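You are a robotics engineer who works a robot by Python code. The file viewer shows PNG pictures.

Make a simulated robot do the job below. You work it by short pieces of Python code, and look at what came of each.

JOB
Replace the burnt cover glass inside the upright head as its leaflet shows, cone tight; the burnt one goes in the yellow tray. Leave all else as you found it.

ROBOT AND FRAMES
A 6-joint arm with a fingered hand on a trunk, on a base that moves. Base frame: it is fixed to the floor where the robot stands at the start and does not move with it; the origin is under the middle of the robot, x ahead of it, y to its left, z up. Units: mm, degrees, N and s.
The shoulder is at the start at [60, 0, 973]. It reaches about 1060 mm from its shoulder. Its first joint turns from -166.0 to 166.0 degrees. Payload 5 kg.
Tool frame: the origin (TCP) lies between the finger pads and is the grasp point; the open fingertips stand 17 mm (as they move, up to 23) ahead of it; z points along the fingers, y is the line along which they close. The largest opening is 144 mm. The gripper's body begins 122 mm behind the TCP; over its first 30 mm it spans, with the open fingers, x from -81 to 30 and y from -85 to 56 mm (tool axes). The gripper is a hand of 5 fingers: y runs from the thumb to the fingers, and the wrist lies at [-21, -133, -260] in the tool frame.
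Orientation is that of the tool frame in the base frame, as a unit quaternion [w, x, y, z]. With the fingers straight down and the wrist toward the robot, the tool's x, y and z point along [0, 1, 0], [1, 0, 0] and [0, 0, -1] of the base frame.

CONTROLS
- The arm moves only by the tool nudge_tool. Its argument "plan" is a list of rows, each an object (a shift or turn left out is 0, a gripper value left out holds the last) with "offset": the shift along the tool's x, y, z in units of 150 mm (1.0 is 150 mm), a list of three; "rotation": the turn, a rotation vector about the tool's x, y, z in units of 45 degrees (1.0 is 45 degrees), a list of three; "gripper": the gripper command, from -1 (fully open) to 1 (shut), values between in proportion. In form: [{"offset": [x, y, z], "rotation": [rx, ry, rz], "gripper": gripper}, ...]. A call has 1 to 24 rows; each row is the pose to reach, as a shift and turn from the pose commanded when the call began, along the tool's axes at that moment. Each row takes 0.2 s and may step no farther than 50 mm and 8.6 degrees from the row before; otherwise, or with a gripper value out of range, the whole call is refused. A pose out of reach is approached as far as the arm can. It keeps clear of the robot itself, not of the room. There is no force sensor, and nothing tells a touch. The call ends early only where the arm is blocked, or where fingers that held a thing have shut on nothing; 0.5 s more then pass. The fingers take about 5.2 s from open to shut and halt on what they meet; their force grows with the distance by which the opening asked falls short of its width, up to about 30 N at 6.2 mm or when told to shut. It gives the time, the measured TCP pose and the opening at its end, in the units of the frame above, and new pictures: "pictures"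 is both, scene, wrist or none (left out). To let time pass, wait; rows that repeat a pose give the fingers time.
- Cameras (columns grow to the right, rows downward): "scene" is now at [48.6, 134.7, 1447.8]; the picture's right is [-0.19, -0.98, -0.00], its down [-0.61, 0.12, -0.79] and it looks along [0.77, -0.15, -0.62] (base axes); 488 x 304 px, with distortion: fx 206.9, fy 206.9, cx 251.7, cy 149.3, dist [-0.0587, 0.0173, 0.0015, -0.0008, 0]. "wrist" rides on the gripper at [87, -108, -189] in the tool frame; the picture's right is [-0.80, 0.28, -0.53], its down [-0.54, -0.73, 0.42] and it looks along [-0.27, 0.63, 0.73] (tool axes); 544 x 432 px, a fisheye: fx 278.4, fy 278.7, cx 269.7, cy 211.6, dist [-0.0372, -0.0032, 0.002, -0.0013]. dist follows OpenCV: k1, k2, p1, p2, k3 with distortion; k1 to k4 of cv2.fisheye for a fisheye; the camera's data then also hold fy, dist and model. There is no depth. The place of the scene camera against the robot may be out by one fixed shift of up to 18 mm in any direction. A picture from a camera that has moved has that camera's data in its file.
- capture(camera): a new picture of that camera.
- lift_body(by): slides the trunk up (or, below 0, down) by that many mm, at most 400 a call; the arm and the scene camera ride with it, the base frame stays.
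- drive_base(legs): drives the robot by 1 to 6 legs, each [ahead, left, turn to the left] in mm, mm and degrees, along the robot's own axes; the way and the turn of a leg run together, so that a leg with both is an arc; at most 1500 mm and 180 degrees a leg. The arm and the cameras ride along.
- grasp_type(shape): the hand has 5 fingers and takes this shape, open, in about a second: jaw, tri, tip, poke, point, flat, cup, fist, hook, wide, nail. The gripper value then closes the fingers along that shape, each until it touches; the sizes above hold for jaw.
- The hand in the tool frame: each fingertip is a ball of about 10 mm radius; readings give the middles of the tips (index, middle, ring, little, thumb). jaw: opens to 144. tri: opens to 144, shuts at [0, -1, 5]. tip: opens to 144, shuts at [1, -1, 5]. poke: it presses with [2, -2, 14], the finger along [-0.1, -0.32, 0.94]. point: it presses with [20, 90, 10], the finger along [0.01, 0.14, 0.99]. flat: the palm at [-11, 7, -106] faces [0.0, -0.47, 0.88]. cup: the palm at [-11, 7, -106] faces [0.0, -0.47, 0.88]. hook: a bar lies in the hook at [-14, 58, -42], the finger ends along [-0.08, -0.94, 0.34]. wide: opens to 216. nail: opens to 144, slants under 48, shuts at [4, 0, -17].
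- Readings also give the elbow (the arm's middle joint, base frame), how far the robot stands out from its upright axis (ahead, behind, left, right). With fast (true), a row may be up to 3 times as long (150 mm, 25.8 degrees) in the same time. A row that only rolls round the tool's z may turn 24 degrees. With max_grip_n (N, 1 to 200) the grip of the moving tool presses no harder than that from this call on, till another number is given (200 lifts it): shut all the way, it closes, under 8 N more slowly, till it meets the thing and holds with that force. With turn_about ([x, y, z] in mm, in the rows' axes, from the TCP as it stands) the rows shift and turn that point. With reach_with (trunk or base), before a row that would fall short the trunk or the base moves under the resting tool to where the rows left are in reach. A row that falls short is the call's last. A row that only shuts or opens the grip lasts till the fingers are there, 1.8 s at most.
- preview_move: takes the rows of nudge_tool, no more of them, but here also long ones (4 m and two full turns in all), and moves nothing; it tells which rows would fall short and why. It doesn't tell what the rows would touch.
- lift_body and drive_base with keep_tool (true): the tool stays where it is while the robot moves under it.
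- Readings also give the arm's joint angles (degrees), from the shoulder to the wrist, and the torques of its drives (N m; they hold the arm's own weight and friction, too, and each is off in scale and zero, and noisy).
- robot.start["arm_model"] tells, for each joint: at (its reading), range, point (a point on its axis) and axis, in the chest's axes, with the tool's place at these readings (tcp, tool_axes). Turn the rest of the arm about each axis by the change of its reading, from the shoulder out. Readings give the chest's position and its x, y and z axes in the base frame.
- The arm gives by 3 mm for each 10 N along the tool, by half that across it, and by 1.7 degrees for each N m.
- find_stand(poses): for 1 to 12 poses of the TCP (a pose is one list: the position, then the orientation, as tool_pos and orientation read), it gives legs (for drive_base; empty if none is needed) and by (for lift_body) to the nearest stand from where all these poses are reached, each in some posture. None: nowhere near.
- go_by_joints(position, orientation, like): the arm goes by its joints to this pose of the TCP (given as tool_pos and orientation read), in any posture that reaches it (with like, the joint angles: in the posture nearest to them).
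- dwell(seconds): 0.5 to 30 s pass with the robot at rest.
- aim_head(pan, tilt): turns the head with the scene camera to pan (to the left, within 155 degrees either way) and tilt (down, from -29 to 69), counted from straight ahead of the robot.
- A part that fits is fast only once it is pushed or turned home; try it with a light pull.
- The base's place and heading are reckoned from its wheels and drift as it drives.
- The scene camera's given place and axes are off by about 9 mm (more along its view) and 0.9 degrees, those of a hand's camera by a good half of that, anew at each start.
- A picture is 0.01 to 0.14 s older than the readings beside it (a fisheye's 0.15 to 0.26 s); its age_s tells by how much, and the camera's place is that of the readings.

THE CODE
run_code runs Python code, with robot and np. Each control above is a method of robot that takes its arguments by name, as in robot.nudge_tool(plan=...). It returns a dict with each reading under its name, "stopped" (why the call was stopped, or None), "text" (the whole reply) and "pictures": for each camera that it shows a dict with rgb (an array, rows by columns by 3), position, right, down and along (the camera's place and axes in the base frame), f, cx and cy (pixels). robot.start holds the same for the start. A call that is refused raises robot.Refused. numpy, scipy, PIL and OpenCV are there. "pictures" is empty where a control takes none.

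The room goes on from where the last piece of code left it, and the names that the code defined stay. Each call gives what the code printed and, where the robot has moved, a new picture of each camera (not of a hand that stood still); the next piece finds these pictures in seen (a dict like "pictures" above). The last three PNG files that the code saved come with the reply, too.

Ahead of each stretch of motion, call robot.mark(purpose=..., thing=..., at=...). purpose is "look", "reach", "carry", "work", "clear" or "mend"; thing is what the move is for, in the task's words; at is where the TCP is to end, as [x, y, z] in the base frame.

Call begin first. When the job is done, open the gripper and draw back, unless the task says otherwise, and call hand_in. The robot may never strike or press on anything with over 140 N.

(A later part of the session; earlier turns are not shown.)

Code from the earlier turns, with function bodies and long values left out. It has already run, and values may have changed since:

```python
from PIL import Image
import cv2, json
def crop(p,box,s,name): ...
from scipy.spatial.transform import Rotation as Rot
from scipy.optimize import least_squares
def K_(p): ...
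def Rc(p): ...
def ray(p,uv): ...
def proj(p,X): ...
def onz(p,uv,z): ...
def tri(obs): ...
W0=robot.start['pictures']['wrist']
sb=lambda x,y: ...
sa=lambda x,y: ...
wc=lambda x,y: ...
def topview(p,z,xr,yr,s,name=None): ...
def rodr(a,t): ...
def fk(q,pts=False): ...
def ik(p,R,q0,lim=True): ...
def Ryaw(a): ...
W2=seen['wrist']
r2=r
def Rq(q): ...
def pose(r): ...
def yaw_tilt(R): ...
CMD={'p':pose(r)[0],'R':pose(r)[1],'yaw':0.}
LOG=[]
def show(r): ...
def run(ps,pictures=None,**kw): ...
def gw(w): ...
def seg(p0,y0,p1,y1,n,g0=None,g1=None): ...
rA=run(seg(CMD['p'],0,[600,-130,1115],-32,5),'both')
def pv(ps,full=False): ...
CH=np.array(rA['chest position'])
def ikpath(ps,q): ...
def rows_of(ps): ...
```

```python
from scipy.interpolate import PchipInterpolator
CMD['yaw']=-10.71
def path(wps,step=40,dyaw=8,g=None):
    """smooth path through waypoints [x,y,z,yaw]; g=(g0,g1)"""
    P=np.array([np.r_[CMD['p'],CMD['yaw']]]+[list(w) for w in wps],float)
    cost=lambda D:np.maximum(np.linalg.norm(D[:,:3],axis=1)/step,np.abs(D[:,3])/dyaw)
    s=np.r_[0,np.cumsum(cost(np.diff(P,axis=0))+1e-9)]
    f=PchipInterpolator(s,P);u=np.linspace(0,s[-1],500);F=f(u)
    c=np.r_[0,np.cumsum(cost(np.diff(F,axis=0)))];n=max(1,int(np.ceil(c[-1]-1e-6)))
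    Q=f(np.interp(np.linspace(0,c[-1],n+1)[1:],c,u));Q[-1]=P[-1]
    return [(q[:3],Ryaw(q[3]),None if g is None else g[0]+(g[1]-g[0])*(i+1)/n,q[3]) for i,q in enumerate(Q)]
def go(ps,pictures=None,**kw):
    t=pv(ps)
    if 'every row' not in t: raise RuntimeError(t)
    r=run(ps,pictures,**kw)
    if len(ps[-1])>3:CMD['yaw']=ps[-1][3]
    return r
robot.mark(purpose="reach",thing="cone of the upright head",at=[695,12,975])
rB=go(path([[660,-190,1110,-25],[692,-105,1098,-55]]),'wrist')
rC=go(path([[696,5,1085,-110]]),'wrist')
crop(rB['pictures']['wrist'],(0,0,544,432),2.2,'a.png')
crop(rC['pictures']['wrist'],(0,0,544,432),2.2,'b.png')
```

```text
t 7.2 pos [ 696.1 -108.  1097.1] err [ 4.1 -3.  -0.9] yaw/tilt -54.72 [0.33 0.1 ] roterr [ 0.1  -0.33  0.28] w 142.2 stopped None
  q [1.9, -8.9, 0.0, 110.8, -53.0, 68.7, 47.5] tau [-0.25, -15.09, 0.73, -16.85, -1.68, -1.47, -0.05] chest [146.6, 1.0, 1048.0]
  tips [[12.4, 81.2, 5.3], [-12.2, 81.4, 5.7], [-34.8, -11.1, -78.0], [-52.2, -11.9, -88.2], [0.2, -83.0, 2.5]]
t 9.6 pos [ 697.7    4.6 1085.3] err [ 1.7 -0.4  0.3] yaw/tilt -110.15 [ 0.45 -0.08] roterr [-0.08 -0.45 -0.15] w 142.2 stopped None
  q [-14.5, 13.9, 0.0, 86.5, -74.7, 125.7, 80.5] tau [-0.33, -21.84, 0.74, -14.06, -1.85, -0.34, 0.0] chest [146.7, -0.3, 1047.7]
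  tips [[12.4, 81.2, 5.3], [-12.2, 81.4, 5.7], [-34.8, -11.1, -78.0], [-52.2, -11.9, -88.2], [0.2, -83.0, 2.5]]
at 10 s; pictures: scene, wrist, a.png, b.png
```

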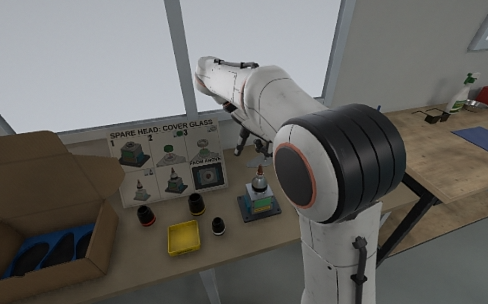

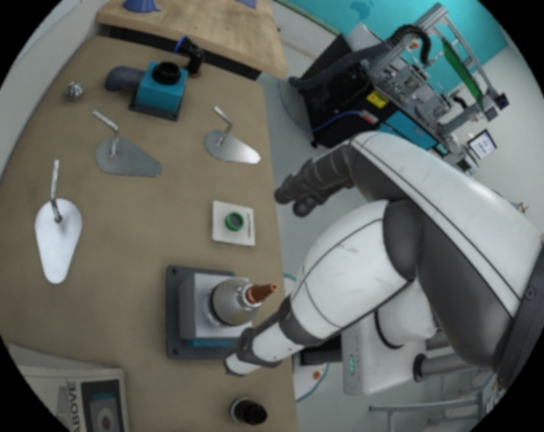

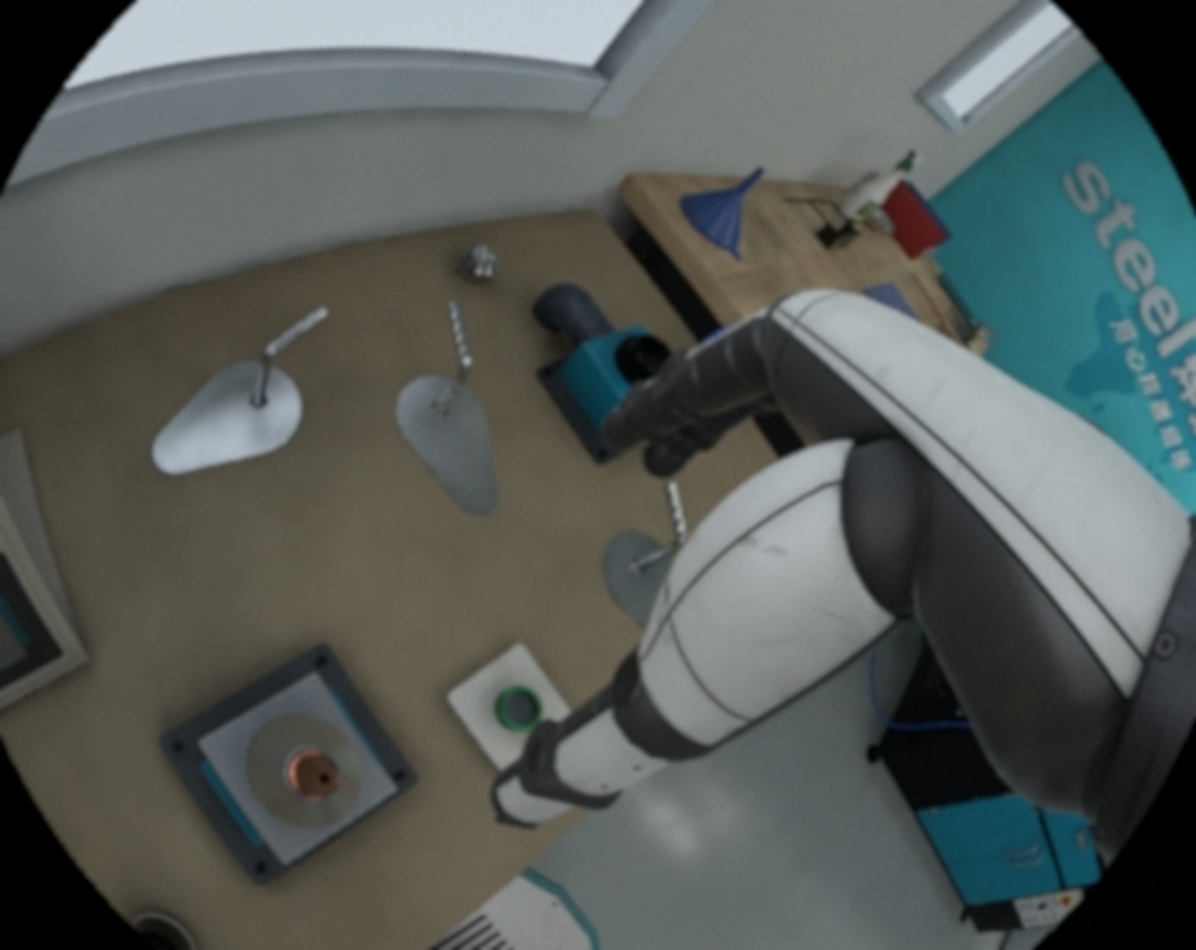

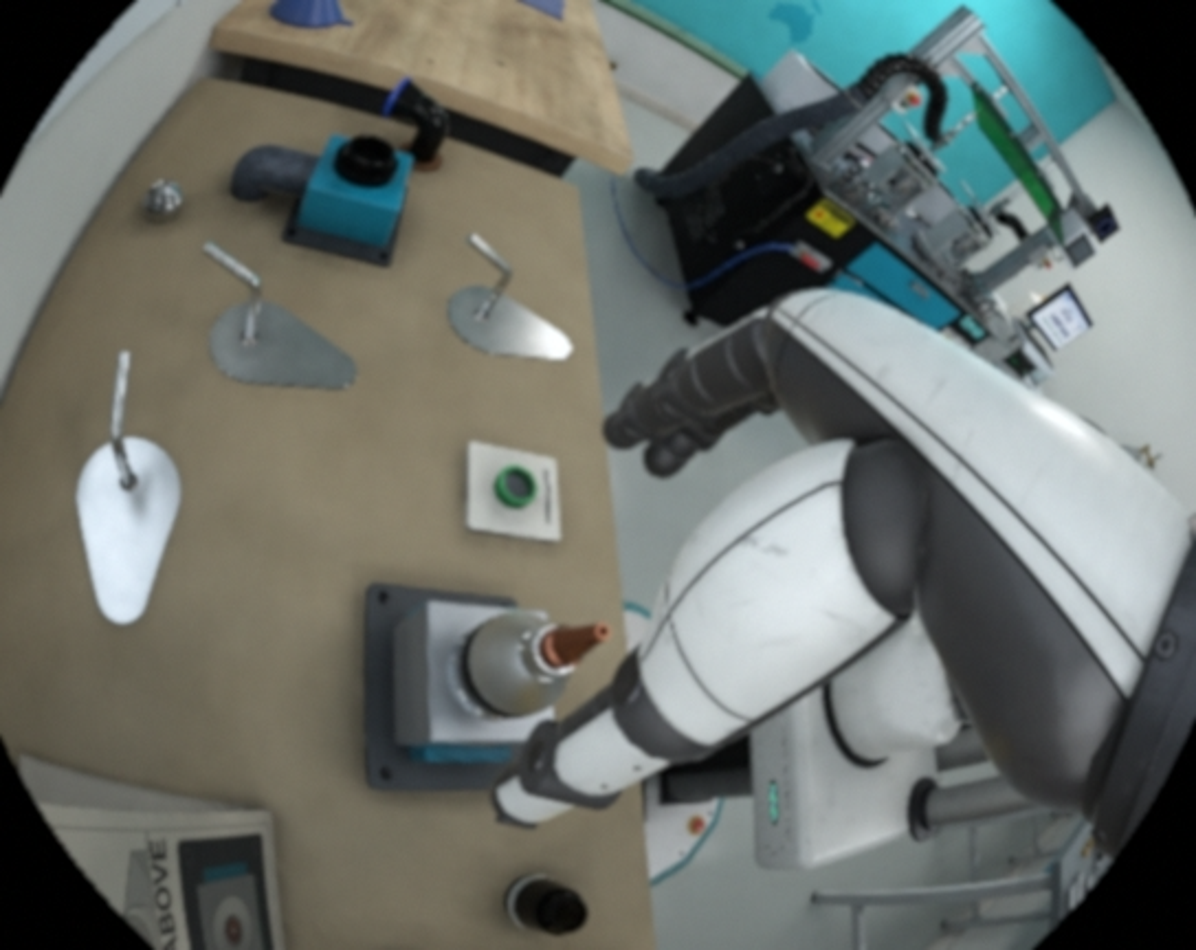

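```python
V={'W2':(W2,r2),'A':(rA['pictures']['wrist'],rA),'B':(rB['pictures']['wrist'],rB),'C':(seen['wrist'],rC)}
def zoom(p,box,s,name=None,pts=None,curves=None,gamma=1.,ticks=10):
    x0,y0,x1,y1=box;img=p['rgb'] if isinstance(p,dict) else p
    M=np.array([[s,0,-x0*s],[0,s,-y0*s]],float)
    im=cv2.warpAffine(np.ascontiguousarray(img),M,(int((x1-x0)*s),int((y1-y0)*s)),flags=cv2.INTER_CUBIC)
    if gamma!=1: im=(255*(im/255.)**gamma).astype(np.uint8)
    T=lambda uv:((np.array(uv,float)-[x0,y0])*s)
    if ticks:
        for x in range(int(np.ceil(x0/ticks))*ticks,int(x1),ticks):
            cv2.line(im,(int((x-x0)*s),0),(int((x-x0)*s),6),(255,255,0));cv2.putText(im,str(x),(int((x-x0)*s)-10,18),0,.35,(255,255,0))
        for y in range(int(np.ceil(y0/ticks))*ticks,int(y1),ticks):
            cv2.line(im,(0,int((y-y0)*s)),(6,int((y-y0)*s)),(255,255,0));cv2.putText(im,str(y),(8,int((y-y0)*s)+4),0,.35,(255,255,0))
    cols=[(255,0,0),(0,255,255),(255,0,255),(255,255,0),(0,255,0),(255,128,0),(80,80,255)]
    for i,c in enumerate(curves or []):
        cv2.polylines(im,[np.round(T(c)*16).astype(np.int32)],False,cols[i%7],1,cv2.LINE_AA,4)
    for uv in (pts if pts is not None else []):
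        cv2.drawMarker(im,tuple(np.round(T(uv)).astype(int)),(255,0,0),0,8,1)
    if name:Image.fromarray(im).save(name)
    return im
zoom(V['A'][0],(40,90,200,280),6,'a.png',gamma=.7)
zoom(V['B'][0],(60,280,270,410),6,'b.png',gamma=.7)
zoom(V['C'][0],(150,190,300,370),6,'c.png',gamma=.8)
for k,(p,r) in V.items():
    P,R=pose(r);print(k,R.T@(p['position']-P),Rot.from_matrix(R.T@Rc(p)).as_rotvec(degrees=True),p['age_s'])
```

```text
W2 [  87.34 -108.88 -186.96] [-34.97  45.94 142.26] 0.221
A [  85.69 -107.6  -186.1 ] [-34.81  45.98 142.29] 0.228
B [  86.8  -108.91 -186.91] [-35.02  45.66 142.39] 0.212
C [  88.68 -106.93 -188.66] [-35.11  45.88 142.12] 0.22
at 10 s; pictures: a.png, b.png, c.png
```

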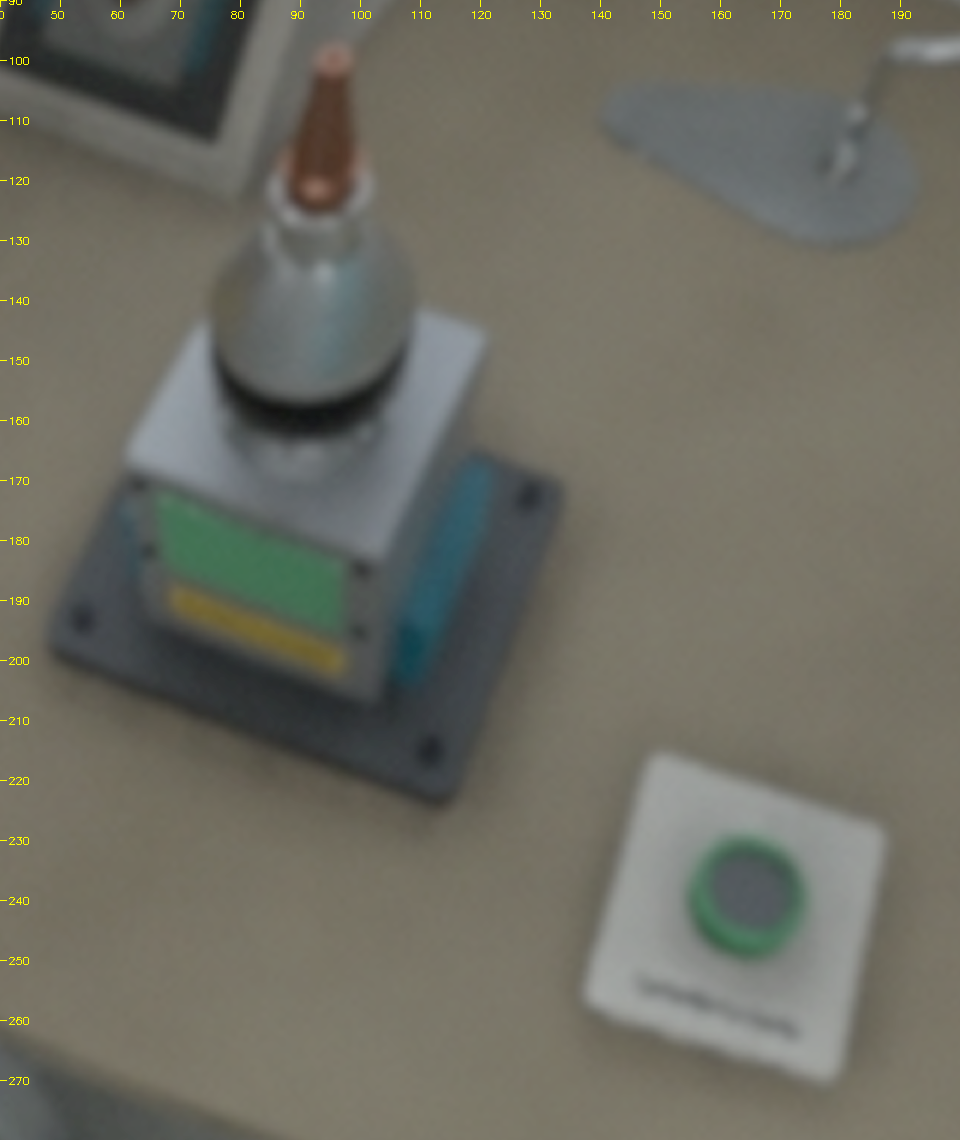

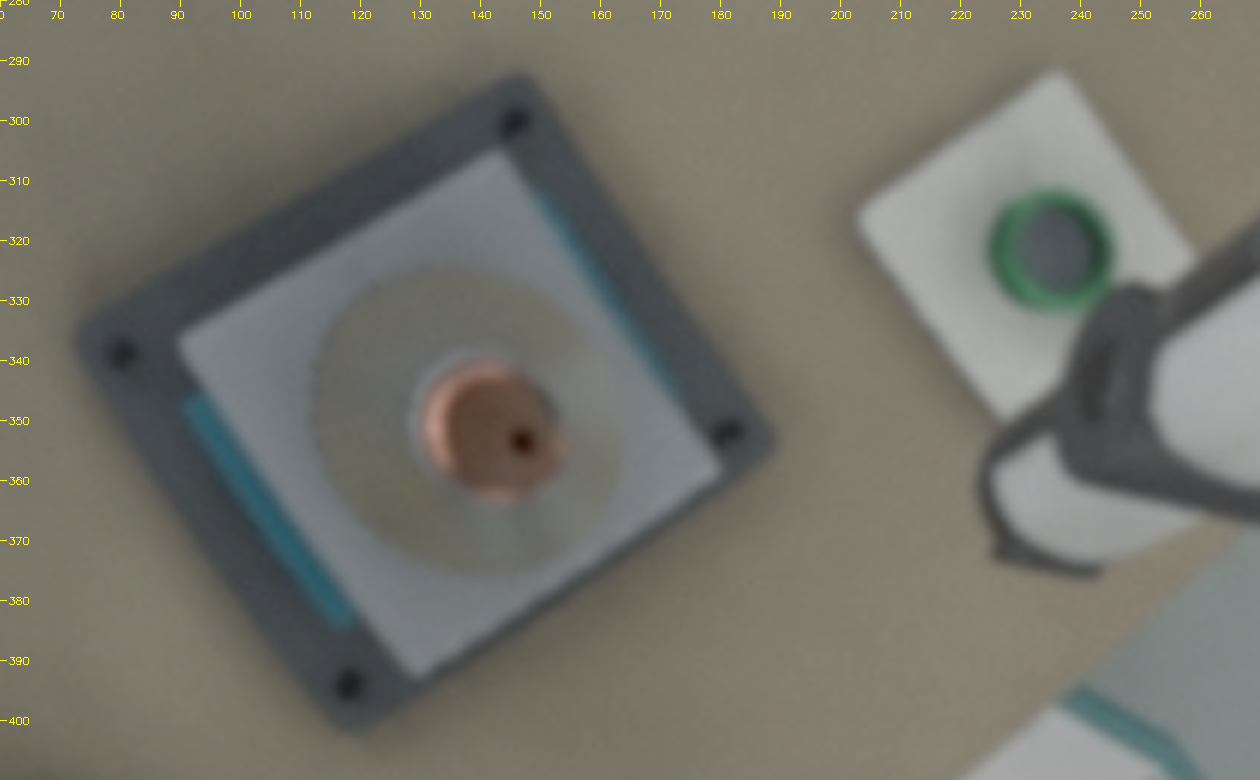

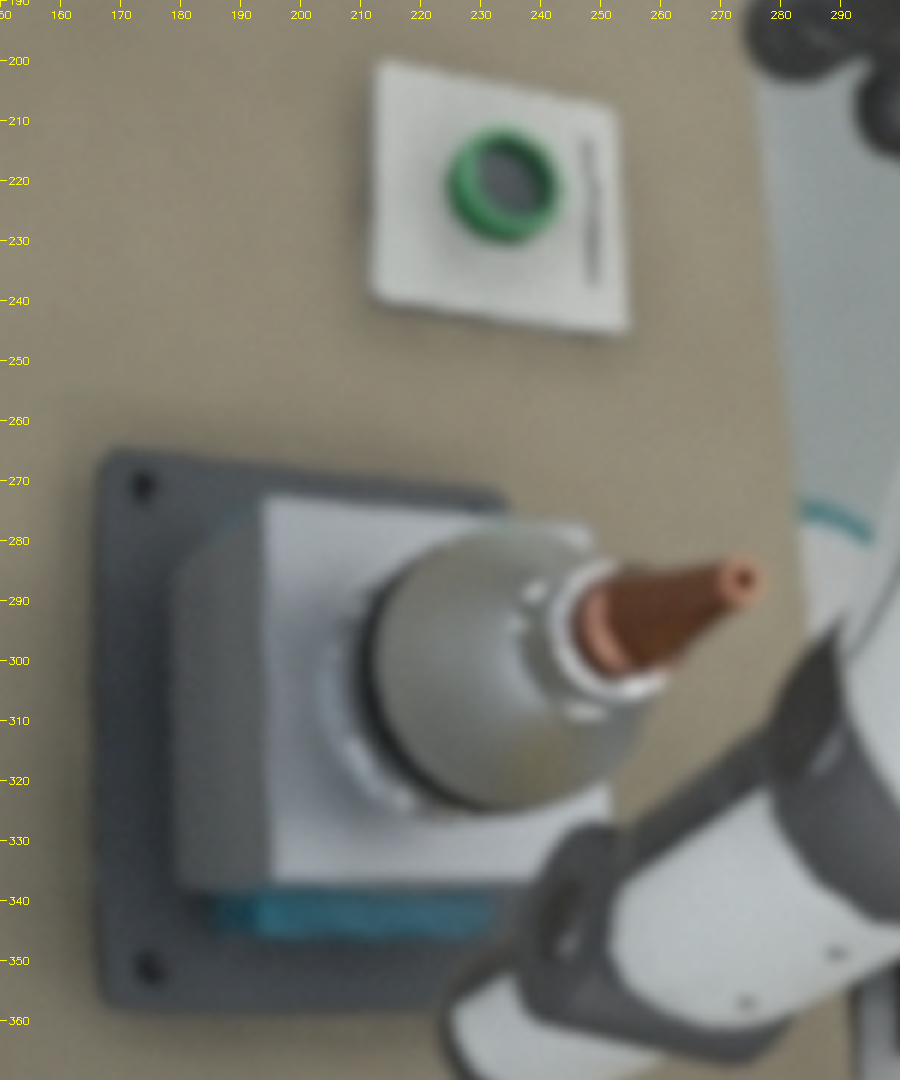

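```python
OBS={}
def add(v,box,s,**kw):
    for n,xy in kw.items(): OBS.setdefault(n,{})[v]=np.array([box[0]+xy[0]/s,box[1]+xy[1]/s])
add('A',(40,90),6,hFL=(82,620),hFR=(429,750),hBR=(527,496),tip=(334,60),tFL=(125,465),tFR=(383,554),tBR=(488,332),pBL=(650,749),pBR=(888,828),pFR=(838,1083),pFL=(581,1005))
add('B',(60,280),6,hFL=(349,685),hFR=(729,432),hBR=(514,122),hBL=(122,354),tip=(521,441),tFL=(415,681),tFR=(725,469),tBR=(497,148),tBL=(177,341),pBL=(853,216),pBR=(1060,66))
add('C',(150,190),6,hBR=(143,485),hBL=(150,969),tip=(741,579),tBR=(263,496),tBL=(272,881),tFR=(590,525),pBL=(370,299),pBR=(377,58),pFR=(616,106),pFL=(630,332))
def corr(p,x):
    q=dict(p);R=Rc(p);q['position']=p['position']+R@x[:3]
    R2=R@Rot.from_rotvec(x[3:6],degrees=True).as_matrix();q['right'],q['down'],q['along']=R2.T
    return q
def BA(sp=.5,sr=.08,verbose=True):
    names=[n for n in OBS if len(OBS[n])>1];vs=sorted({v for n in names for v in OBS[n]})
    X0=np.array([tri([(V[v][0],uv) for v,uv in OBS[n].items()])[0] for n in names])
    def unpack(x): return x[:6],x[6:6+6*len(vs)].reshape(-1,6),x[6+6*len(vs):].reshape(-1,3)
    def res(x):
        m,d,X=unpack(x);o=[m[:3]/3.5,m[3:]/.35,(d[:,:3]/sp).ravel(),(d[:,3:]/sr).ravel()]
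        for j,v in enumerate(vs):
            c=corr(V[v][0],m+d[j]);ii=[i for i,n in enumerate(names) if v in OBS[n]]
            o.append(((proj(c,X[ii])-np.array([OBS[names[i]][v] for i in ii]))/.35).ravel())
        for grp in('h','t','p'):
            ii=[i for i,n in enumerate(names) if n[0]==grp and n[1] in'FB']
            o.append((X[ii,2]-X[ii,2].mean())/.3)
        return np.concatenate(o)
    s=least_squares(res,np.r_[np.zeros(6+6*len(vs)),X0.ravel()],loss='soft_l1',f_scale=2)
    m,d,X=unpack(s.x);sd=unpack(np.sqrt(np.diag(np.linalg.inv(s.jac.T@s.jac))))
    cams={v:corr(V[v][0],m+d[j]) for j,v in enumerate(vs)}
    if verbose:
        print('cost',s.cost,'mount',m,'+-',sd[0]);[print(v,d[j]) for j,v in enumerate(vs)]
        for i,n in enumerate(names):print(n,X[i],sd[2][i],{v:np.round(proj(cams[v],X[i])-uv,1).tolist() for v,uv in OBS[n].items()})
    return m,cams,dict(zip(names,X))
MOUNT,CAM,PTS=BA()
print(np.mean([PTS[n] for n in PTS if n[0]=='h'],0),np.mean([PTS[n] for n in('tFL','tFR','tBL','tBR')],0))
```

```text
cost 16.76052591693812 mount [ 1.8   0.92  0.69  0.33 -0.58 -0.03] +- [2.24 2.09 2.86 0.2  0.19 0.22]
A [-0.01 -0.23 -0.33  0.03 -0.03  0.05]
B [0.31 0.03 0.27 0.   0.06 0.02]
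C [-0.26  0.22  0.07 -0.02 -0.06 -0.08]
hFL [628.05  66.74 860.77] [1.78 1.96 4.94] {'A': [-0.1, -0.3], 'B': [0.2, 0.0]}
hFR [641.22 -56.7  860.87] [1.38 1.28 4.94] {'A': [0.2, 0.1], 'B': [-0.2, 0.1]}
hBR [734.98 -47.17 860.9 ] [1.07 1.22 4.95] {'A': [0.3, 0.2], 'B': [0.2, -0.1], 'C': [-0.1, 0.6]}
tip [ 681.42    9.76 1063.41] [1.27 1.28 3.98] {'A': [-0.1, -0.1], 'B': [0.1, 0.1], 'C': [-0.2, -0.0]}
tFL [637.59  46.1  943.55] [1.63 1.71 4.46] {'A': [-0.6, -0.5], 'B': [0.4, -0.2]}
tFR [646.96 -34.81 943.83] [1.34 1.22 4.46] {'A': [-0.1, 0.5], 'B': [-0.4, -0.0], 'C': [-0.1, -0.2]}
tBR [724.83 -26.4  943.71] [1.07 1.18 4.47] {'A': [0.0, -0.0], 'B': [0.2, 0.0], 'C': [-0.2, 0.2]}
pBL [ 674.87 -118.67  856.16] [1.12 1.   5.01] {'A': [0.1, -0.2], 'B': [-0.3, 0.0], 'C': [0.4, -0.2]}
pBR [ 682.78 -197.44  856.27] [1.07 0.99 5.02] {'A': [-0.1, 0.0], 'B': [0.3, 0.3], 'C': [-0.5, -0.1]}
pFR [ 598.36 -206.39  856.26] [1.41 1.19 5.02] {'A': [-0.0, 0.1], 'C': [-0.1, 0.0]}
pFL [ 590.61 -127.61  856.23] [1.49 1.19 5.01] {'A': [0.1, 0.0], 'C': [0.0, 0.1]}
hBL [722.01  76.42 860.8 ] [1.5  1.95 4.95] {'B': [-0.2, -0.2], 'C': [0.2, -0.1]}
tBL [716.17  54.78 943.62] [1.36 1.66 4.46] {'B': [-0.1, -0.2], 'C': [0.3, -0.0]}
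[681.56   9.82 860.84] [681.38   9.92 943.68]
at 10 s; pictures: none, as the robot has not moved
```

```python
def circ(c,r,z,n=60):
    a=np.linspace(0,2*np.pi,n);return np.c_[c[0]+r*np.cos(a),c[1]+r*np.sin(a),np.full(n,z)]
AXc=np.array([681.4,9.85]);ZT=943.7
def resect(p,obs,sp=8,sr=1.):
    f=lambda x:np.r_[x[:3]/sp,x[3:]/sr,np.concatenate([(proj(corr(p,x),PTS[n] if isinstance(n,str) else n)-np.array(uv))/.4 for n,uv in obs])]
    s=least_squares(f,np.zeros(6));print('resect',s.x,np.round(s.fun[6:]*.4,1));return corr(p,s.x)
W0c=resect(W0,[('tip',wc(575,35)),('hFL',wc(339,313)),('hFR',wc(504,403)),('hBR',wc(576,328)),('tFL',wc(404,209)),('tFR',wc(524,263)),('tBR',wc(585,214)),('pFL',wc(556,522)),('pFR',wc(679,595)),('pBL',wc(620,438)),('pBR',wc(729,503))])
C=[(27.5,ZT+40),(27.5,ZT+18),(24,ZT),(24,ZT+18),(11,ZT+88)]
a=zoom(W0c,(130,0,200,90),9,curves=[proj(W0c,circ(AXc,r,z)) for r,z in C],gamma=.7)
b=zoom(W0c,(130,0,200,90),9,gamma=.7)
Image.fromarray(np.hstack([a,b])).save('a.png')
a=zoom(CAM['A'],(60,90,130,180),9,curves=[proj(CAM['A'],circ(AXc,r,z)) for r,z in C],gamma=.7)
b=zoom(CAM['C'],(195,255,280,345),9,curves=[proj(CAM['C'],circ(AXc,r,z)) for r,z in C],gamma=.7)
Image.fromarray(np.hstack([a,b])).save('b.png')
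def sph(p,c,r=10):
    d=c-p['position'];L=np.linalg.norm(d);d/=L;u=np.cross(d,[0,0,1.]);u/=np.linalg.norm(u);v=np.cross(d,u);a=np.linspace(0,2*np.pi,40)
    return proj(p,c+r*(np.outer(np.cos(a),u)+np.outer(np.sin(a),v)))
P,R=pose(rC)
zoom(CAM['C'],(200,160,350,390),5,'c.png',curves=[sph(CAM['C'],P+R@np.array(t)) for t in rC['fingertips']],gamma=.7)
```

```text
resect [ 5.71 11.64 10.44  1.92 -0.91  0.53] [ 0.4 -0.9  0.1  0.2  0.3 -0.1 -0.  -0.3 -0.1  0.2 -0.1  1.6  0.7  0.5 -0.5  0.3  0.5  0.  -1.2 -0.8  0.  -0.6]
at 10 s; pictures: a.png, b.png, c.png
```

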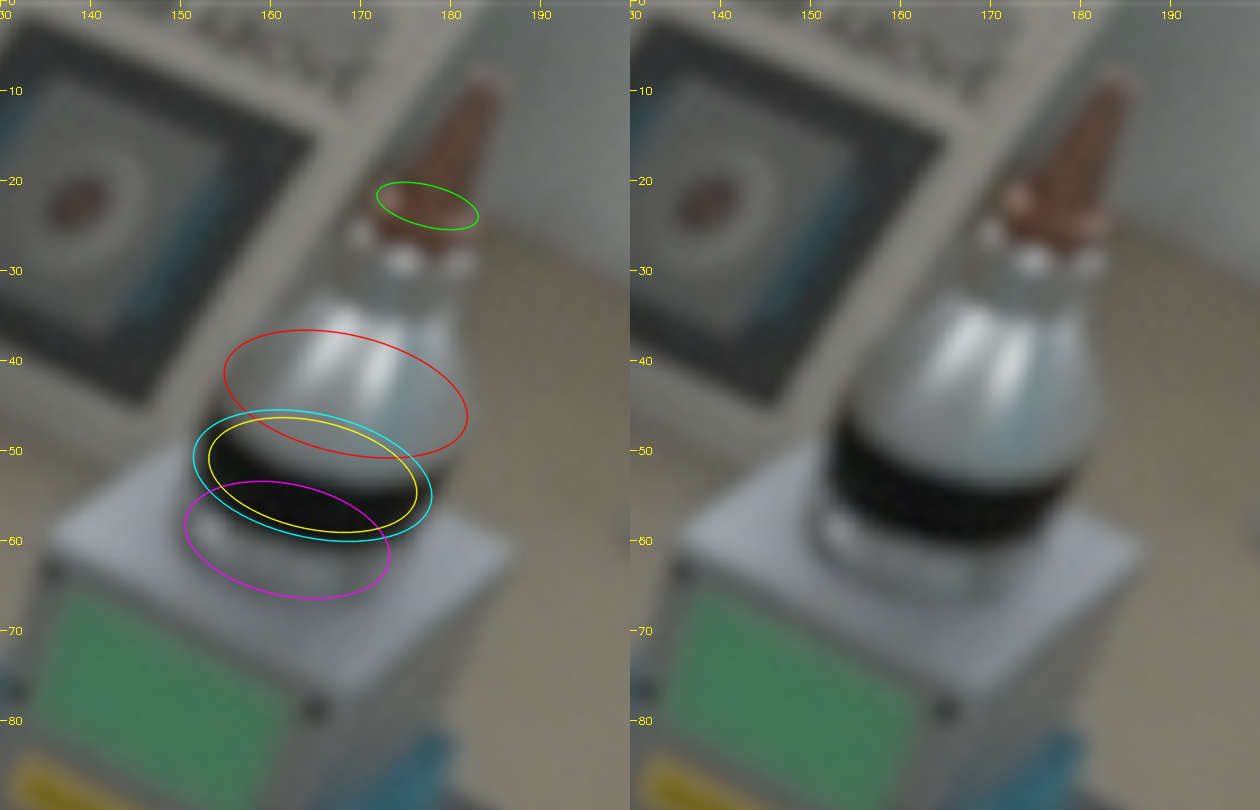

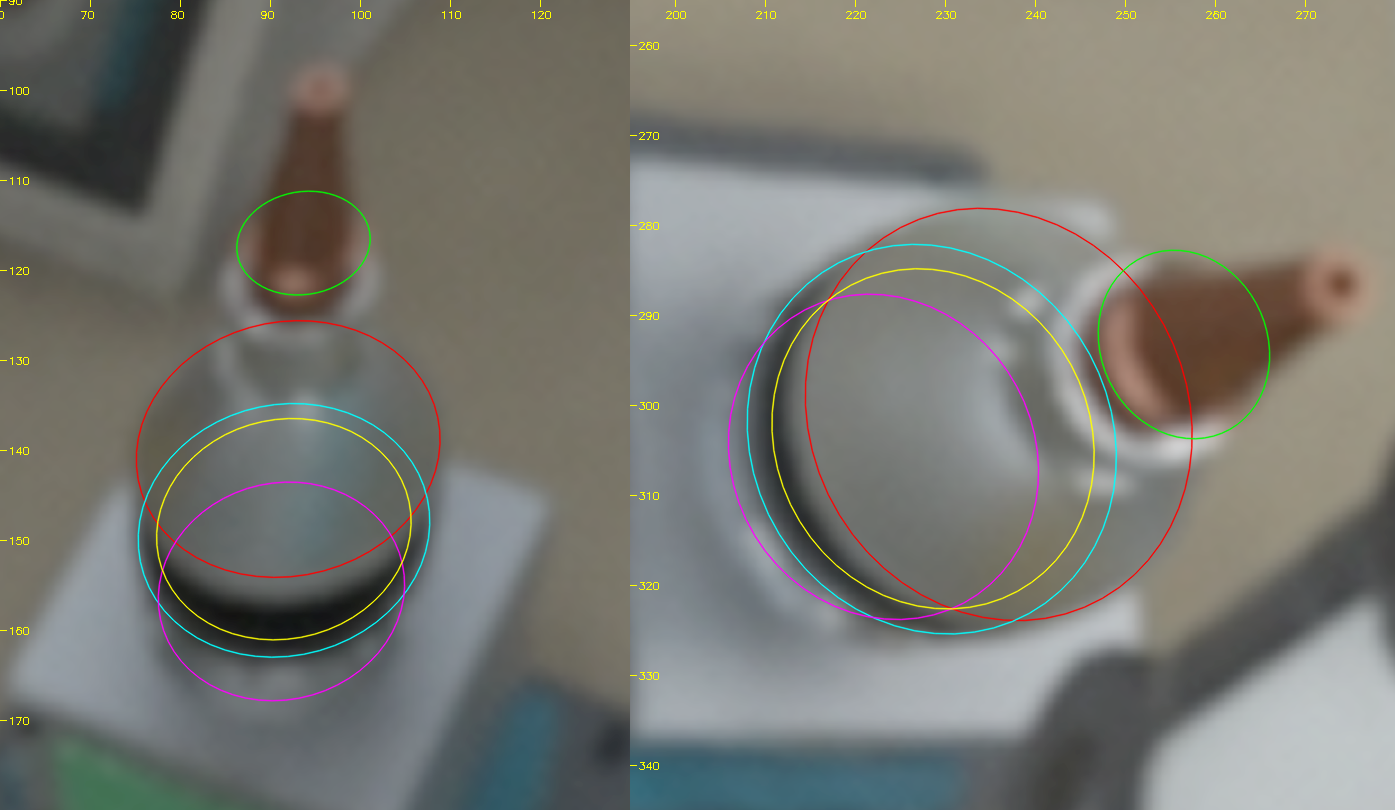

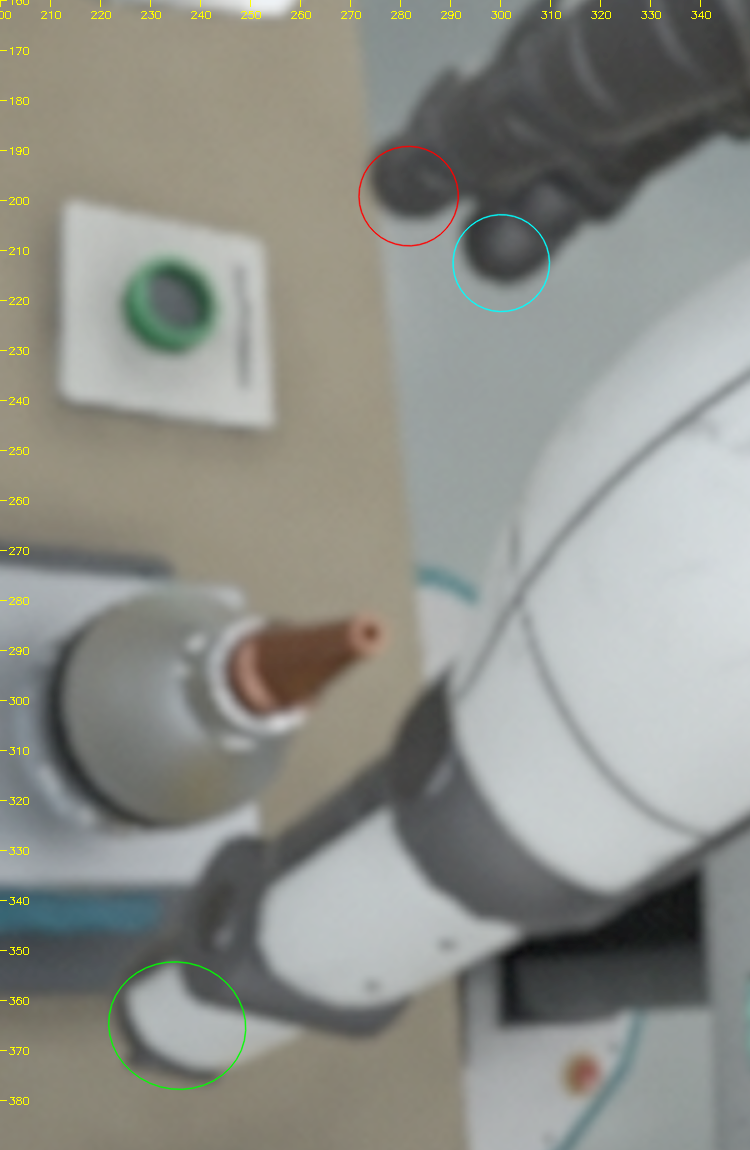

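```python
t=robot.preview_move(plan=[{'offset':[0,0,0]}]);print(t.keys());print(t['text'])
P,R=pose(rC);print(P+np.array(rC['fingertips'])@R.T)
print(CMD['p']+np.array(rC['fingertips'])@CMD['R'].T)
for k,(p,r) in V.items():
    pp,RR=fk(r['joint angles']);A=np.array(r['chest axes']).T;pp=A@pp+r['chest position'];RR=A@RR
    P,R=pose(r);print(k,pp-P,Rot.from_matrix(RR@R.T).as_rotvec(degrees=True),RR.T@(p['position']-pp))
c=robot.capture(camera='wrist');print(c['text']);print(c['pictures']['wrist']['position'],rC['pictures']['wrist']['position'],V['C'][0]['position'])
```

```text
dict_keys(['stopped', 'text', 'every row is in reach', 'fingertips at the last pose, as now bent (base frame)', 'pictures'])
every row is in reach
fingertips at the last pose, as now bent (base frame): [[682.0, -76.0, 1081.0], [659.0, -69.0, 1080.0], [668.0, 26.0, 1164.0], [653.0, 33.0, 1174.0], [726.0, 82.0, 1084.0]]
[[ 681.41  -75.91 1079.98]
 [ 658.25  -67.62 1079.39]
 [ 668.24   27.12 1163.04]
 [ 652.1    33.88 1173.1 ]
 [ 726.5    82.45 1082.92]]
[[ 679.88  -75.54 1079.7 ]
 [ 656.7   -67.32 1079.3 ]
 [ 667.1    27.33 1163.  ]
 [ 651.02   34.04 1173.2 ]
 [ 724.58   82.93 1082.5 ]]
W2 [ 0.55  0.91 -0.22] [0.12 0.02 0.07] [  86.98 -109.38 -186.95]
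A [ 0.8   0.96 -1.5 ] [-0.06 -0.05  0.06] [  84.56 -107.93 -187.79]
B [-0.58  1.4   0.17] [ 0.06  0.03 -0.11] [  86.3  -107.82 -186.58]
C [ 1.35 -2.6   0.38] [-0.06  0.06  0.07] [  86.55 -108.55 -188.49]
taken
[ 816.3   74.7 1274.8] [ 816.3   74.7 1274.8] [ 816.3   74.7 1274.8]
at 10 s; pictures: scene, wrist
```

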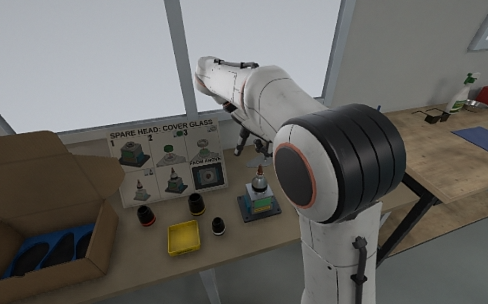

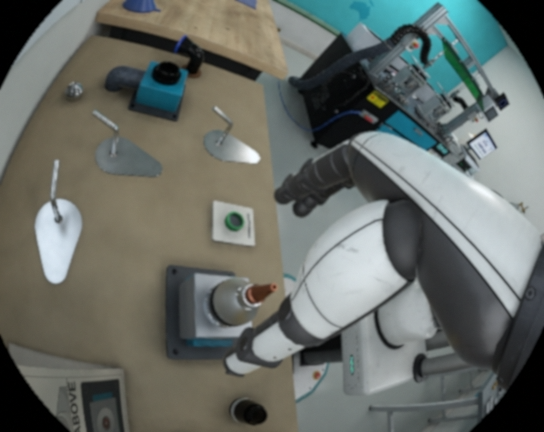

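```python
import time
def cmdpose(tips,n=14):
    rng=np.random.default_rng(1);O=rng.uniform(-1,1,(n,3))*350;F=[]
    for o in O:
        t=robot.preview_move(plan=[{'offset':(o/150).tolist()}]);F.append(np.mean(t['fingertips at the last pose, as now bent (base frame)'],0))
    F=np.array(F);X=O+np.mean(tips,0)
    R=Rot.align_vectors(F-F.mean(0),X-X.mean(0))[0].as_matrix();p=F.mean(0)-R@X.mean(0)
    return p,R,np.std(F-X@R.T-p)
t0=time.time();p,R,s=cmdpose(rC['fingertips']);print(p,yaw_tilt(R),s,time.time()-t0,CMD['p'],pose(rC)[0],yaw_tilt(pose(rC)[1]))
print(R.T@(V['C'][0]['position']-p),Rot.from_matrix(R.T@Rc(V['C'][0])).as_rotvec(degrees=True))
```

```text
[ 697.82    3.86 1086.39] (np.float64(-109.87), array([0.28, 0.05])) 0.15191340790603472 1.7538504600524902 [ 696.    5. 1085.] [ 697.7    4.6 1085.3] (np.float64(-110.15), array([ 0.45, -0.08]))
[  88.15 -107.36 -187.77] [-35.04  46.01 142.45]
at 10 s; pictures: scene, wrist
```

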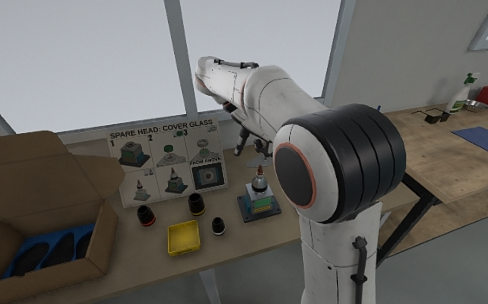

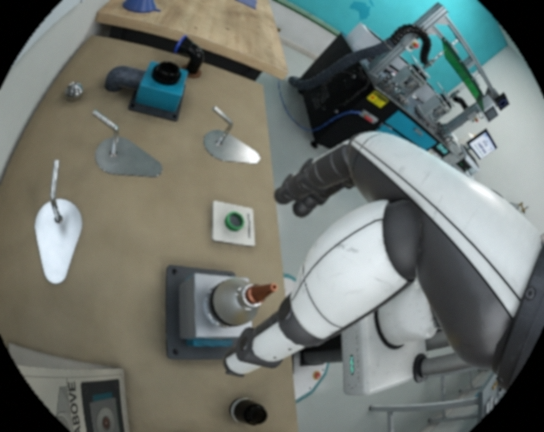

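```python
def sync():
    p,R,s=cmdpose(LOG[-1]['fingertips']);print('sync d',p-CMD['p'],Rot.from_matrix(R@CMD['R'].T).as_rotvec(degrees=True),round(s,2))
    y=yaw_tilt(R)[0];CMD['yaw']=y+360*round((CMD['yaw']-y)/360);CMD['p']=p;CMD['R']=R
sync()
robot.mark(purpose="reach",thing="cone of the upright head",at=[681.4,9.9,975])
rD=go(path([[681.4,9.85,1015,-170]],g=(-1,gw(110))))
V['D']=(robot.capture(camera='wrist')['pictures']['wrist'],rD)
sync()
c=corr(V['D'][0],MOUNT)
zoom(c,(110,130,350,380),4.5,'a.png',pts=[proj(c,X) for X in PTS.values()],gamma=.8)
```

```text
sync d [ 1.82 -1.14  1.39] [ 0.05 -0.28  0.13] 0.15
t 11.8 pos [ 681.8    8.8 1014.1] err [ 0.4  -1.05 -0.9 ] yaw/tilt -170.35 [-0.15 -0.18] roterr [-0.18  0.15 -0.34] w 110.1 stopped None
  q [-4.7, 27.6, 0.0, 77.5, -62.0, 146.2, 116.2] tau [-0.84, -25.04, 0.55, -13.32, -0.28, 1.02, -0.07] chest [146.9, -0.4, 1047.7]
  tips [[11.9, 65.3, 6.0], [-13.3, 63.9, 6.6], [-34.4, -10.2, -79.2], [-52.2, -11.9, -88.2], [-0.1, -64.3, 4.9]]
sync d [0.25 0.06 0.13] [ 0.01 -0.01 -0.01] 0.19
at 12 s; pictures: scene, wrist, a.png
```

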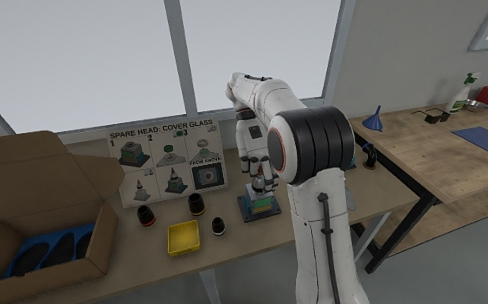

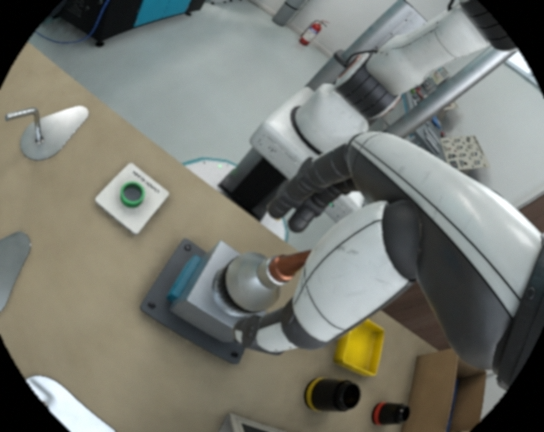

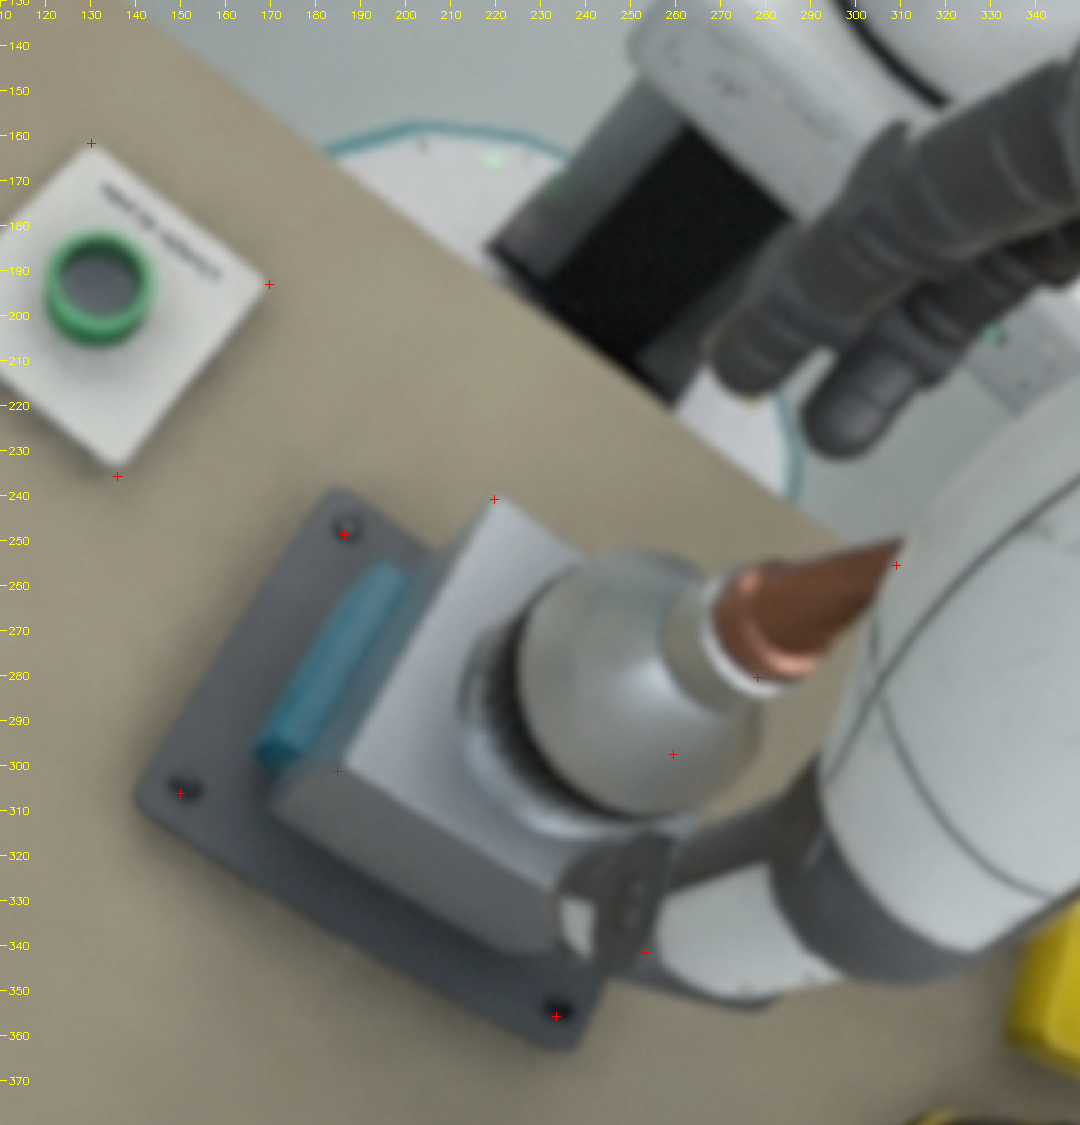

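```python
add('D',(110,130),4.5,hFR=(347,526),hBR=(185,788),hBL=(558,1010),tFR=(499,492),tBR=(343,766),pFL=(271,283),pFR=(93,142),pBL=(119,470))
OBS['pBR']['D']=np.array([94.8,200.4])
MOUNT,CAM,PTS=BA(sp=.7,sr=.1)
print(np.mean([PTS[n] for n in PTS if n[0]=='h'],0),np.mean([PTS[n] for n in('tFL','tFR','tBL','tBR')],0))
zoom(CAM['D'],(85,150,185,245),10,'a.png',pts=[proj(CAM['D'],X) for X in PTS.values()],gamma=.8)
```

```text
cost 25.003878005426564 mount [ 1.92  1.8   0.25  0.21 -0.69 -0.05] +- [2.14 1.87 2.77 0.19 0.17 0.19]
A [-0.02 -0.24 -0.72  0.04 -0.05  0.04]
B [ 0.15 -0.1   0.5   0.03  0.04  0.05]
C [-0.09  0.21  0.44 -0.01 -0.05 -0.15]
D [ 0.04  0.2  -0.24 -0.04  0.02  0.03]
hFL [626.68  68.59 857.58] [1.16 1.3  4.48] {'A': [-0.1, -0.2], 'B': [0.2, -0.0]}
hFR [639.74 -56.05 857.71] [0.86 0.8  4.48] {'A': [0.4, 0.3], 'B': [0.1, 0.1], 'D': [0.1, 0.4]}
hBR [734.37 -46.06 857.68] [0.75 0.78 4.49] {'A': [0.3, 0.1], 'B': [0.2, -0.1], 'C': [-0.0, 0.6], 'D': [-0.0, -0.0]}
tip [ 680.56   10.69 1061.94] [0.8  0.87 3.87] {'A': [-0.1, -0.1], 'B': [0.0, 0.1], 'C': [-0.1, -0.1]}
tFL [636.37  47.54 941.35] [1.05 1.16 4.16] {'A': [-0.6, -0.5], 'B': [0.5, -0.2]}
tFR [645.72 -33.82 941.67] [0.81 0.76 4.15] {'A': [-0.1, 0.5], 'B': [-0.3, 0.1], 'C': [0.1, -0.3], 'D': [-0.2, 0.2]}
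tBR [724.2  -25.19 941.47] [0.71 0.75 4.16] {'A': [-0.0, -0.2], 'B': [0.1, 0.1], 'C': [-0.1, 0.2], 'D': [-0.1, -0.2]}
pBL [ 673.87 -118.58  852.16] [0.75 0.73 4.49] {'A': [0.3, 0.1], 'B': [-0.1, -0.1], 'C': [0.4, -0.4], 'D': [0.3, 0.4]}
pBR [ 681.95 -196.84  852.24] [0.87 0.95 4.49] {'A': [-0.4, -0.0], 'B': [-0.1, 0.3], 'C': [-0.5, 0.2], 'D': [-0.5, -0.7]}
pFR [ 597.28 -206.58  852.2 ] [1.05 1.05 4.49] {'A': [0.0, 0.0], 'C': [-0.2, -0.0], 'D': [0.2, -0.1]}
pFL [ 589.41 -127.25  852.19] [0.99 0.87 4.49] {'A': [0.2, -0.0], 'C': [-0.2, 0.1], 'D': [0.2, -0.1]}
hBL [721.4   78.23 857.57] [1.05 1.32 4.48] {'B': [-0.1, -0.3], 'C': [0.1, -0.2], 'D': [0.2, -0.1]}
tBL [715.44  56.31 941.42] [0.95 1.09 4.16] {'B': [-0.2, -0.2], 'C': [0.3, -0.1]}
[680.55  11.18 857.64] [680.43  11.21 941.48]
at 12 s; pictures: a.png
```

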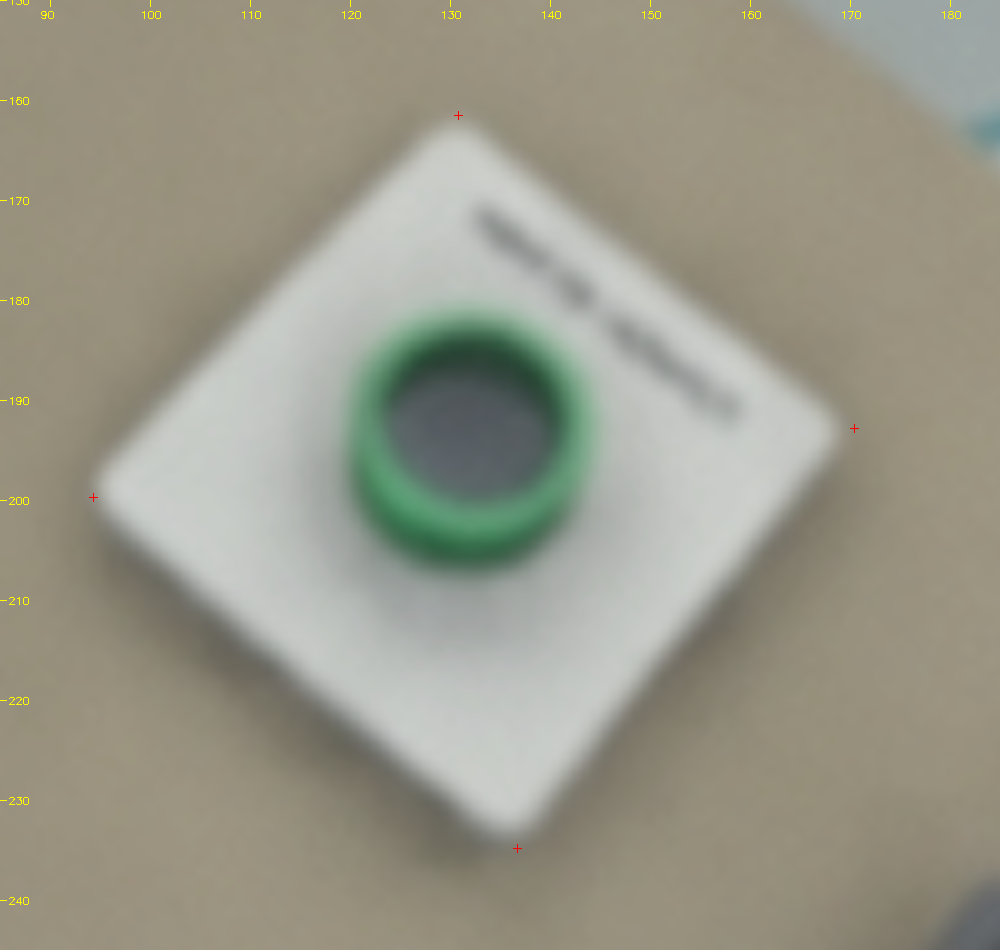

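```python
AXc=np.array([680.5,11.1]);ZT=941.5
print(pv([([*AXc,971],Ryaw(-215))]+[([*AXc,972],Ryaw(a)) for a in range(-185,116,30)]+[([*AXc,1020],Ryaw(115))]))
robot.mark(purpose="reach",thing="cone of the upright head",at=[*AXc,971])
rE=go(path([[*AXc,971,-215]],g=(gw(110),gw(72))))
V['E']=(robot.capture(camera='wrist')['pictures']['wrist'],rE)
c=corr(V['E'][0],MOUNT);P,R=pose(rE)
zoom(c,(130,170,350,380),5,'a.png',pts=[proj(c,X) for X in PTS.values()],curves=[sph(c,P+R@np.array(t)) for t in rE['fingertips']],gamma=.8)
SE=robot.capture(camera='scene')['pictures']['scene']
zoom(SE,(220,130,300,230),9,'b.png',gamma=.6)
```

```text
every row is in reach
t 13.6 pos [679.    9.  970.9] err [-1.5 -2.1 -0.1] yaw/tilt 144.92 [-0.1  -0.05] roterr [-0.05  0.1  -0.08] w 71.2 stopped None
  q [5.0, 27.8, 0.0, 83.2, -26.9, 126.6, 163.8] tau [-0.42, -24.86, 0.67, -13.2, 1.07, 2.14, 0.03] chest [146.9, -0.6, 1047.7]
  tips [[12.1, 45.9, 6.5], [-12.6, 46.3, 5.4], [-34.4, -10.2, -79.2], [-51.4, -11.7, -88.3], [0.3, -46.8, 3.9]]
at 14 s; pictures: scene, wrist, a.png, b.png
```

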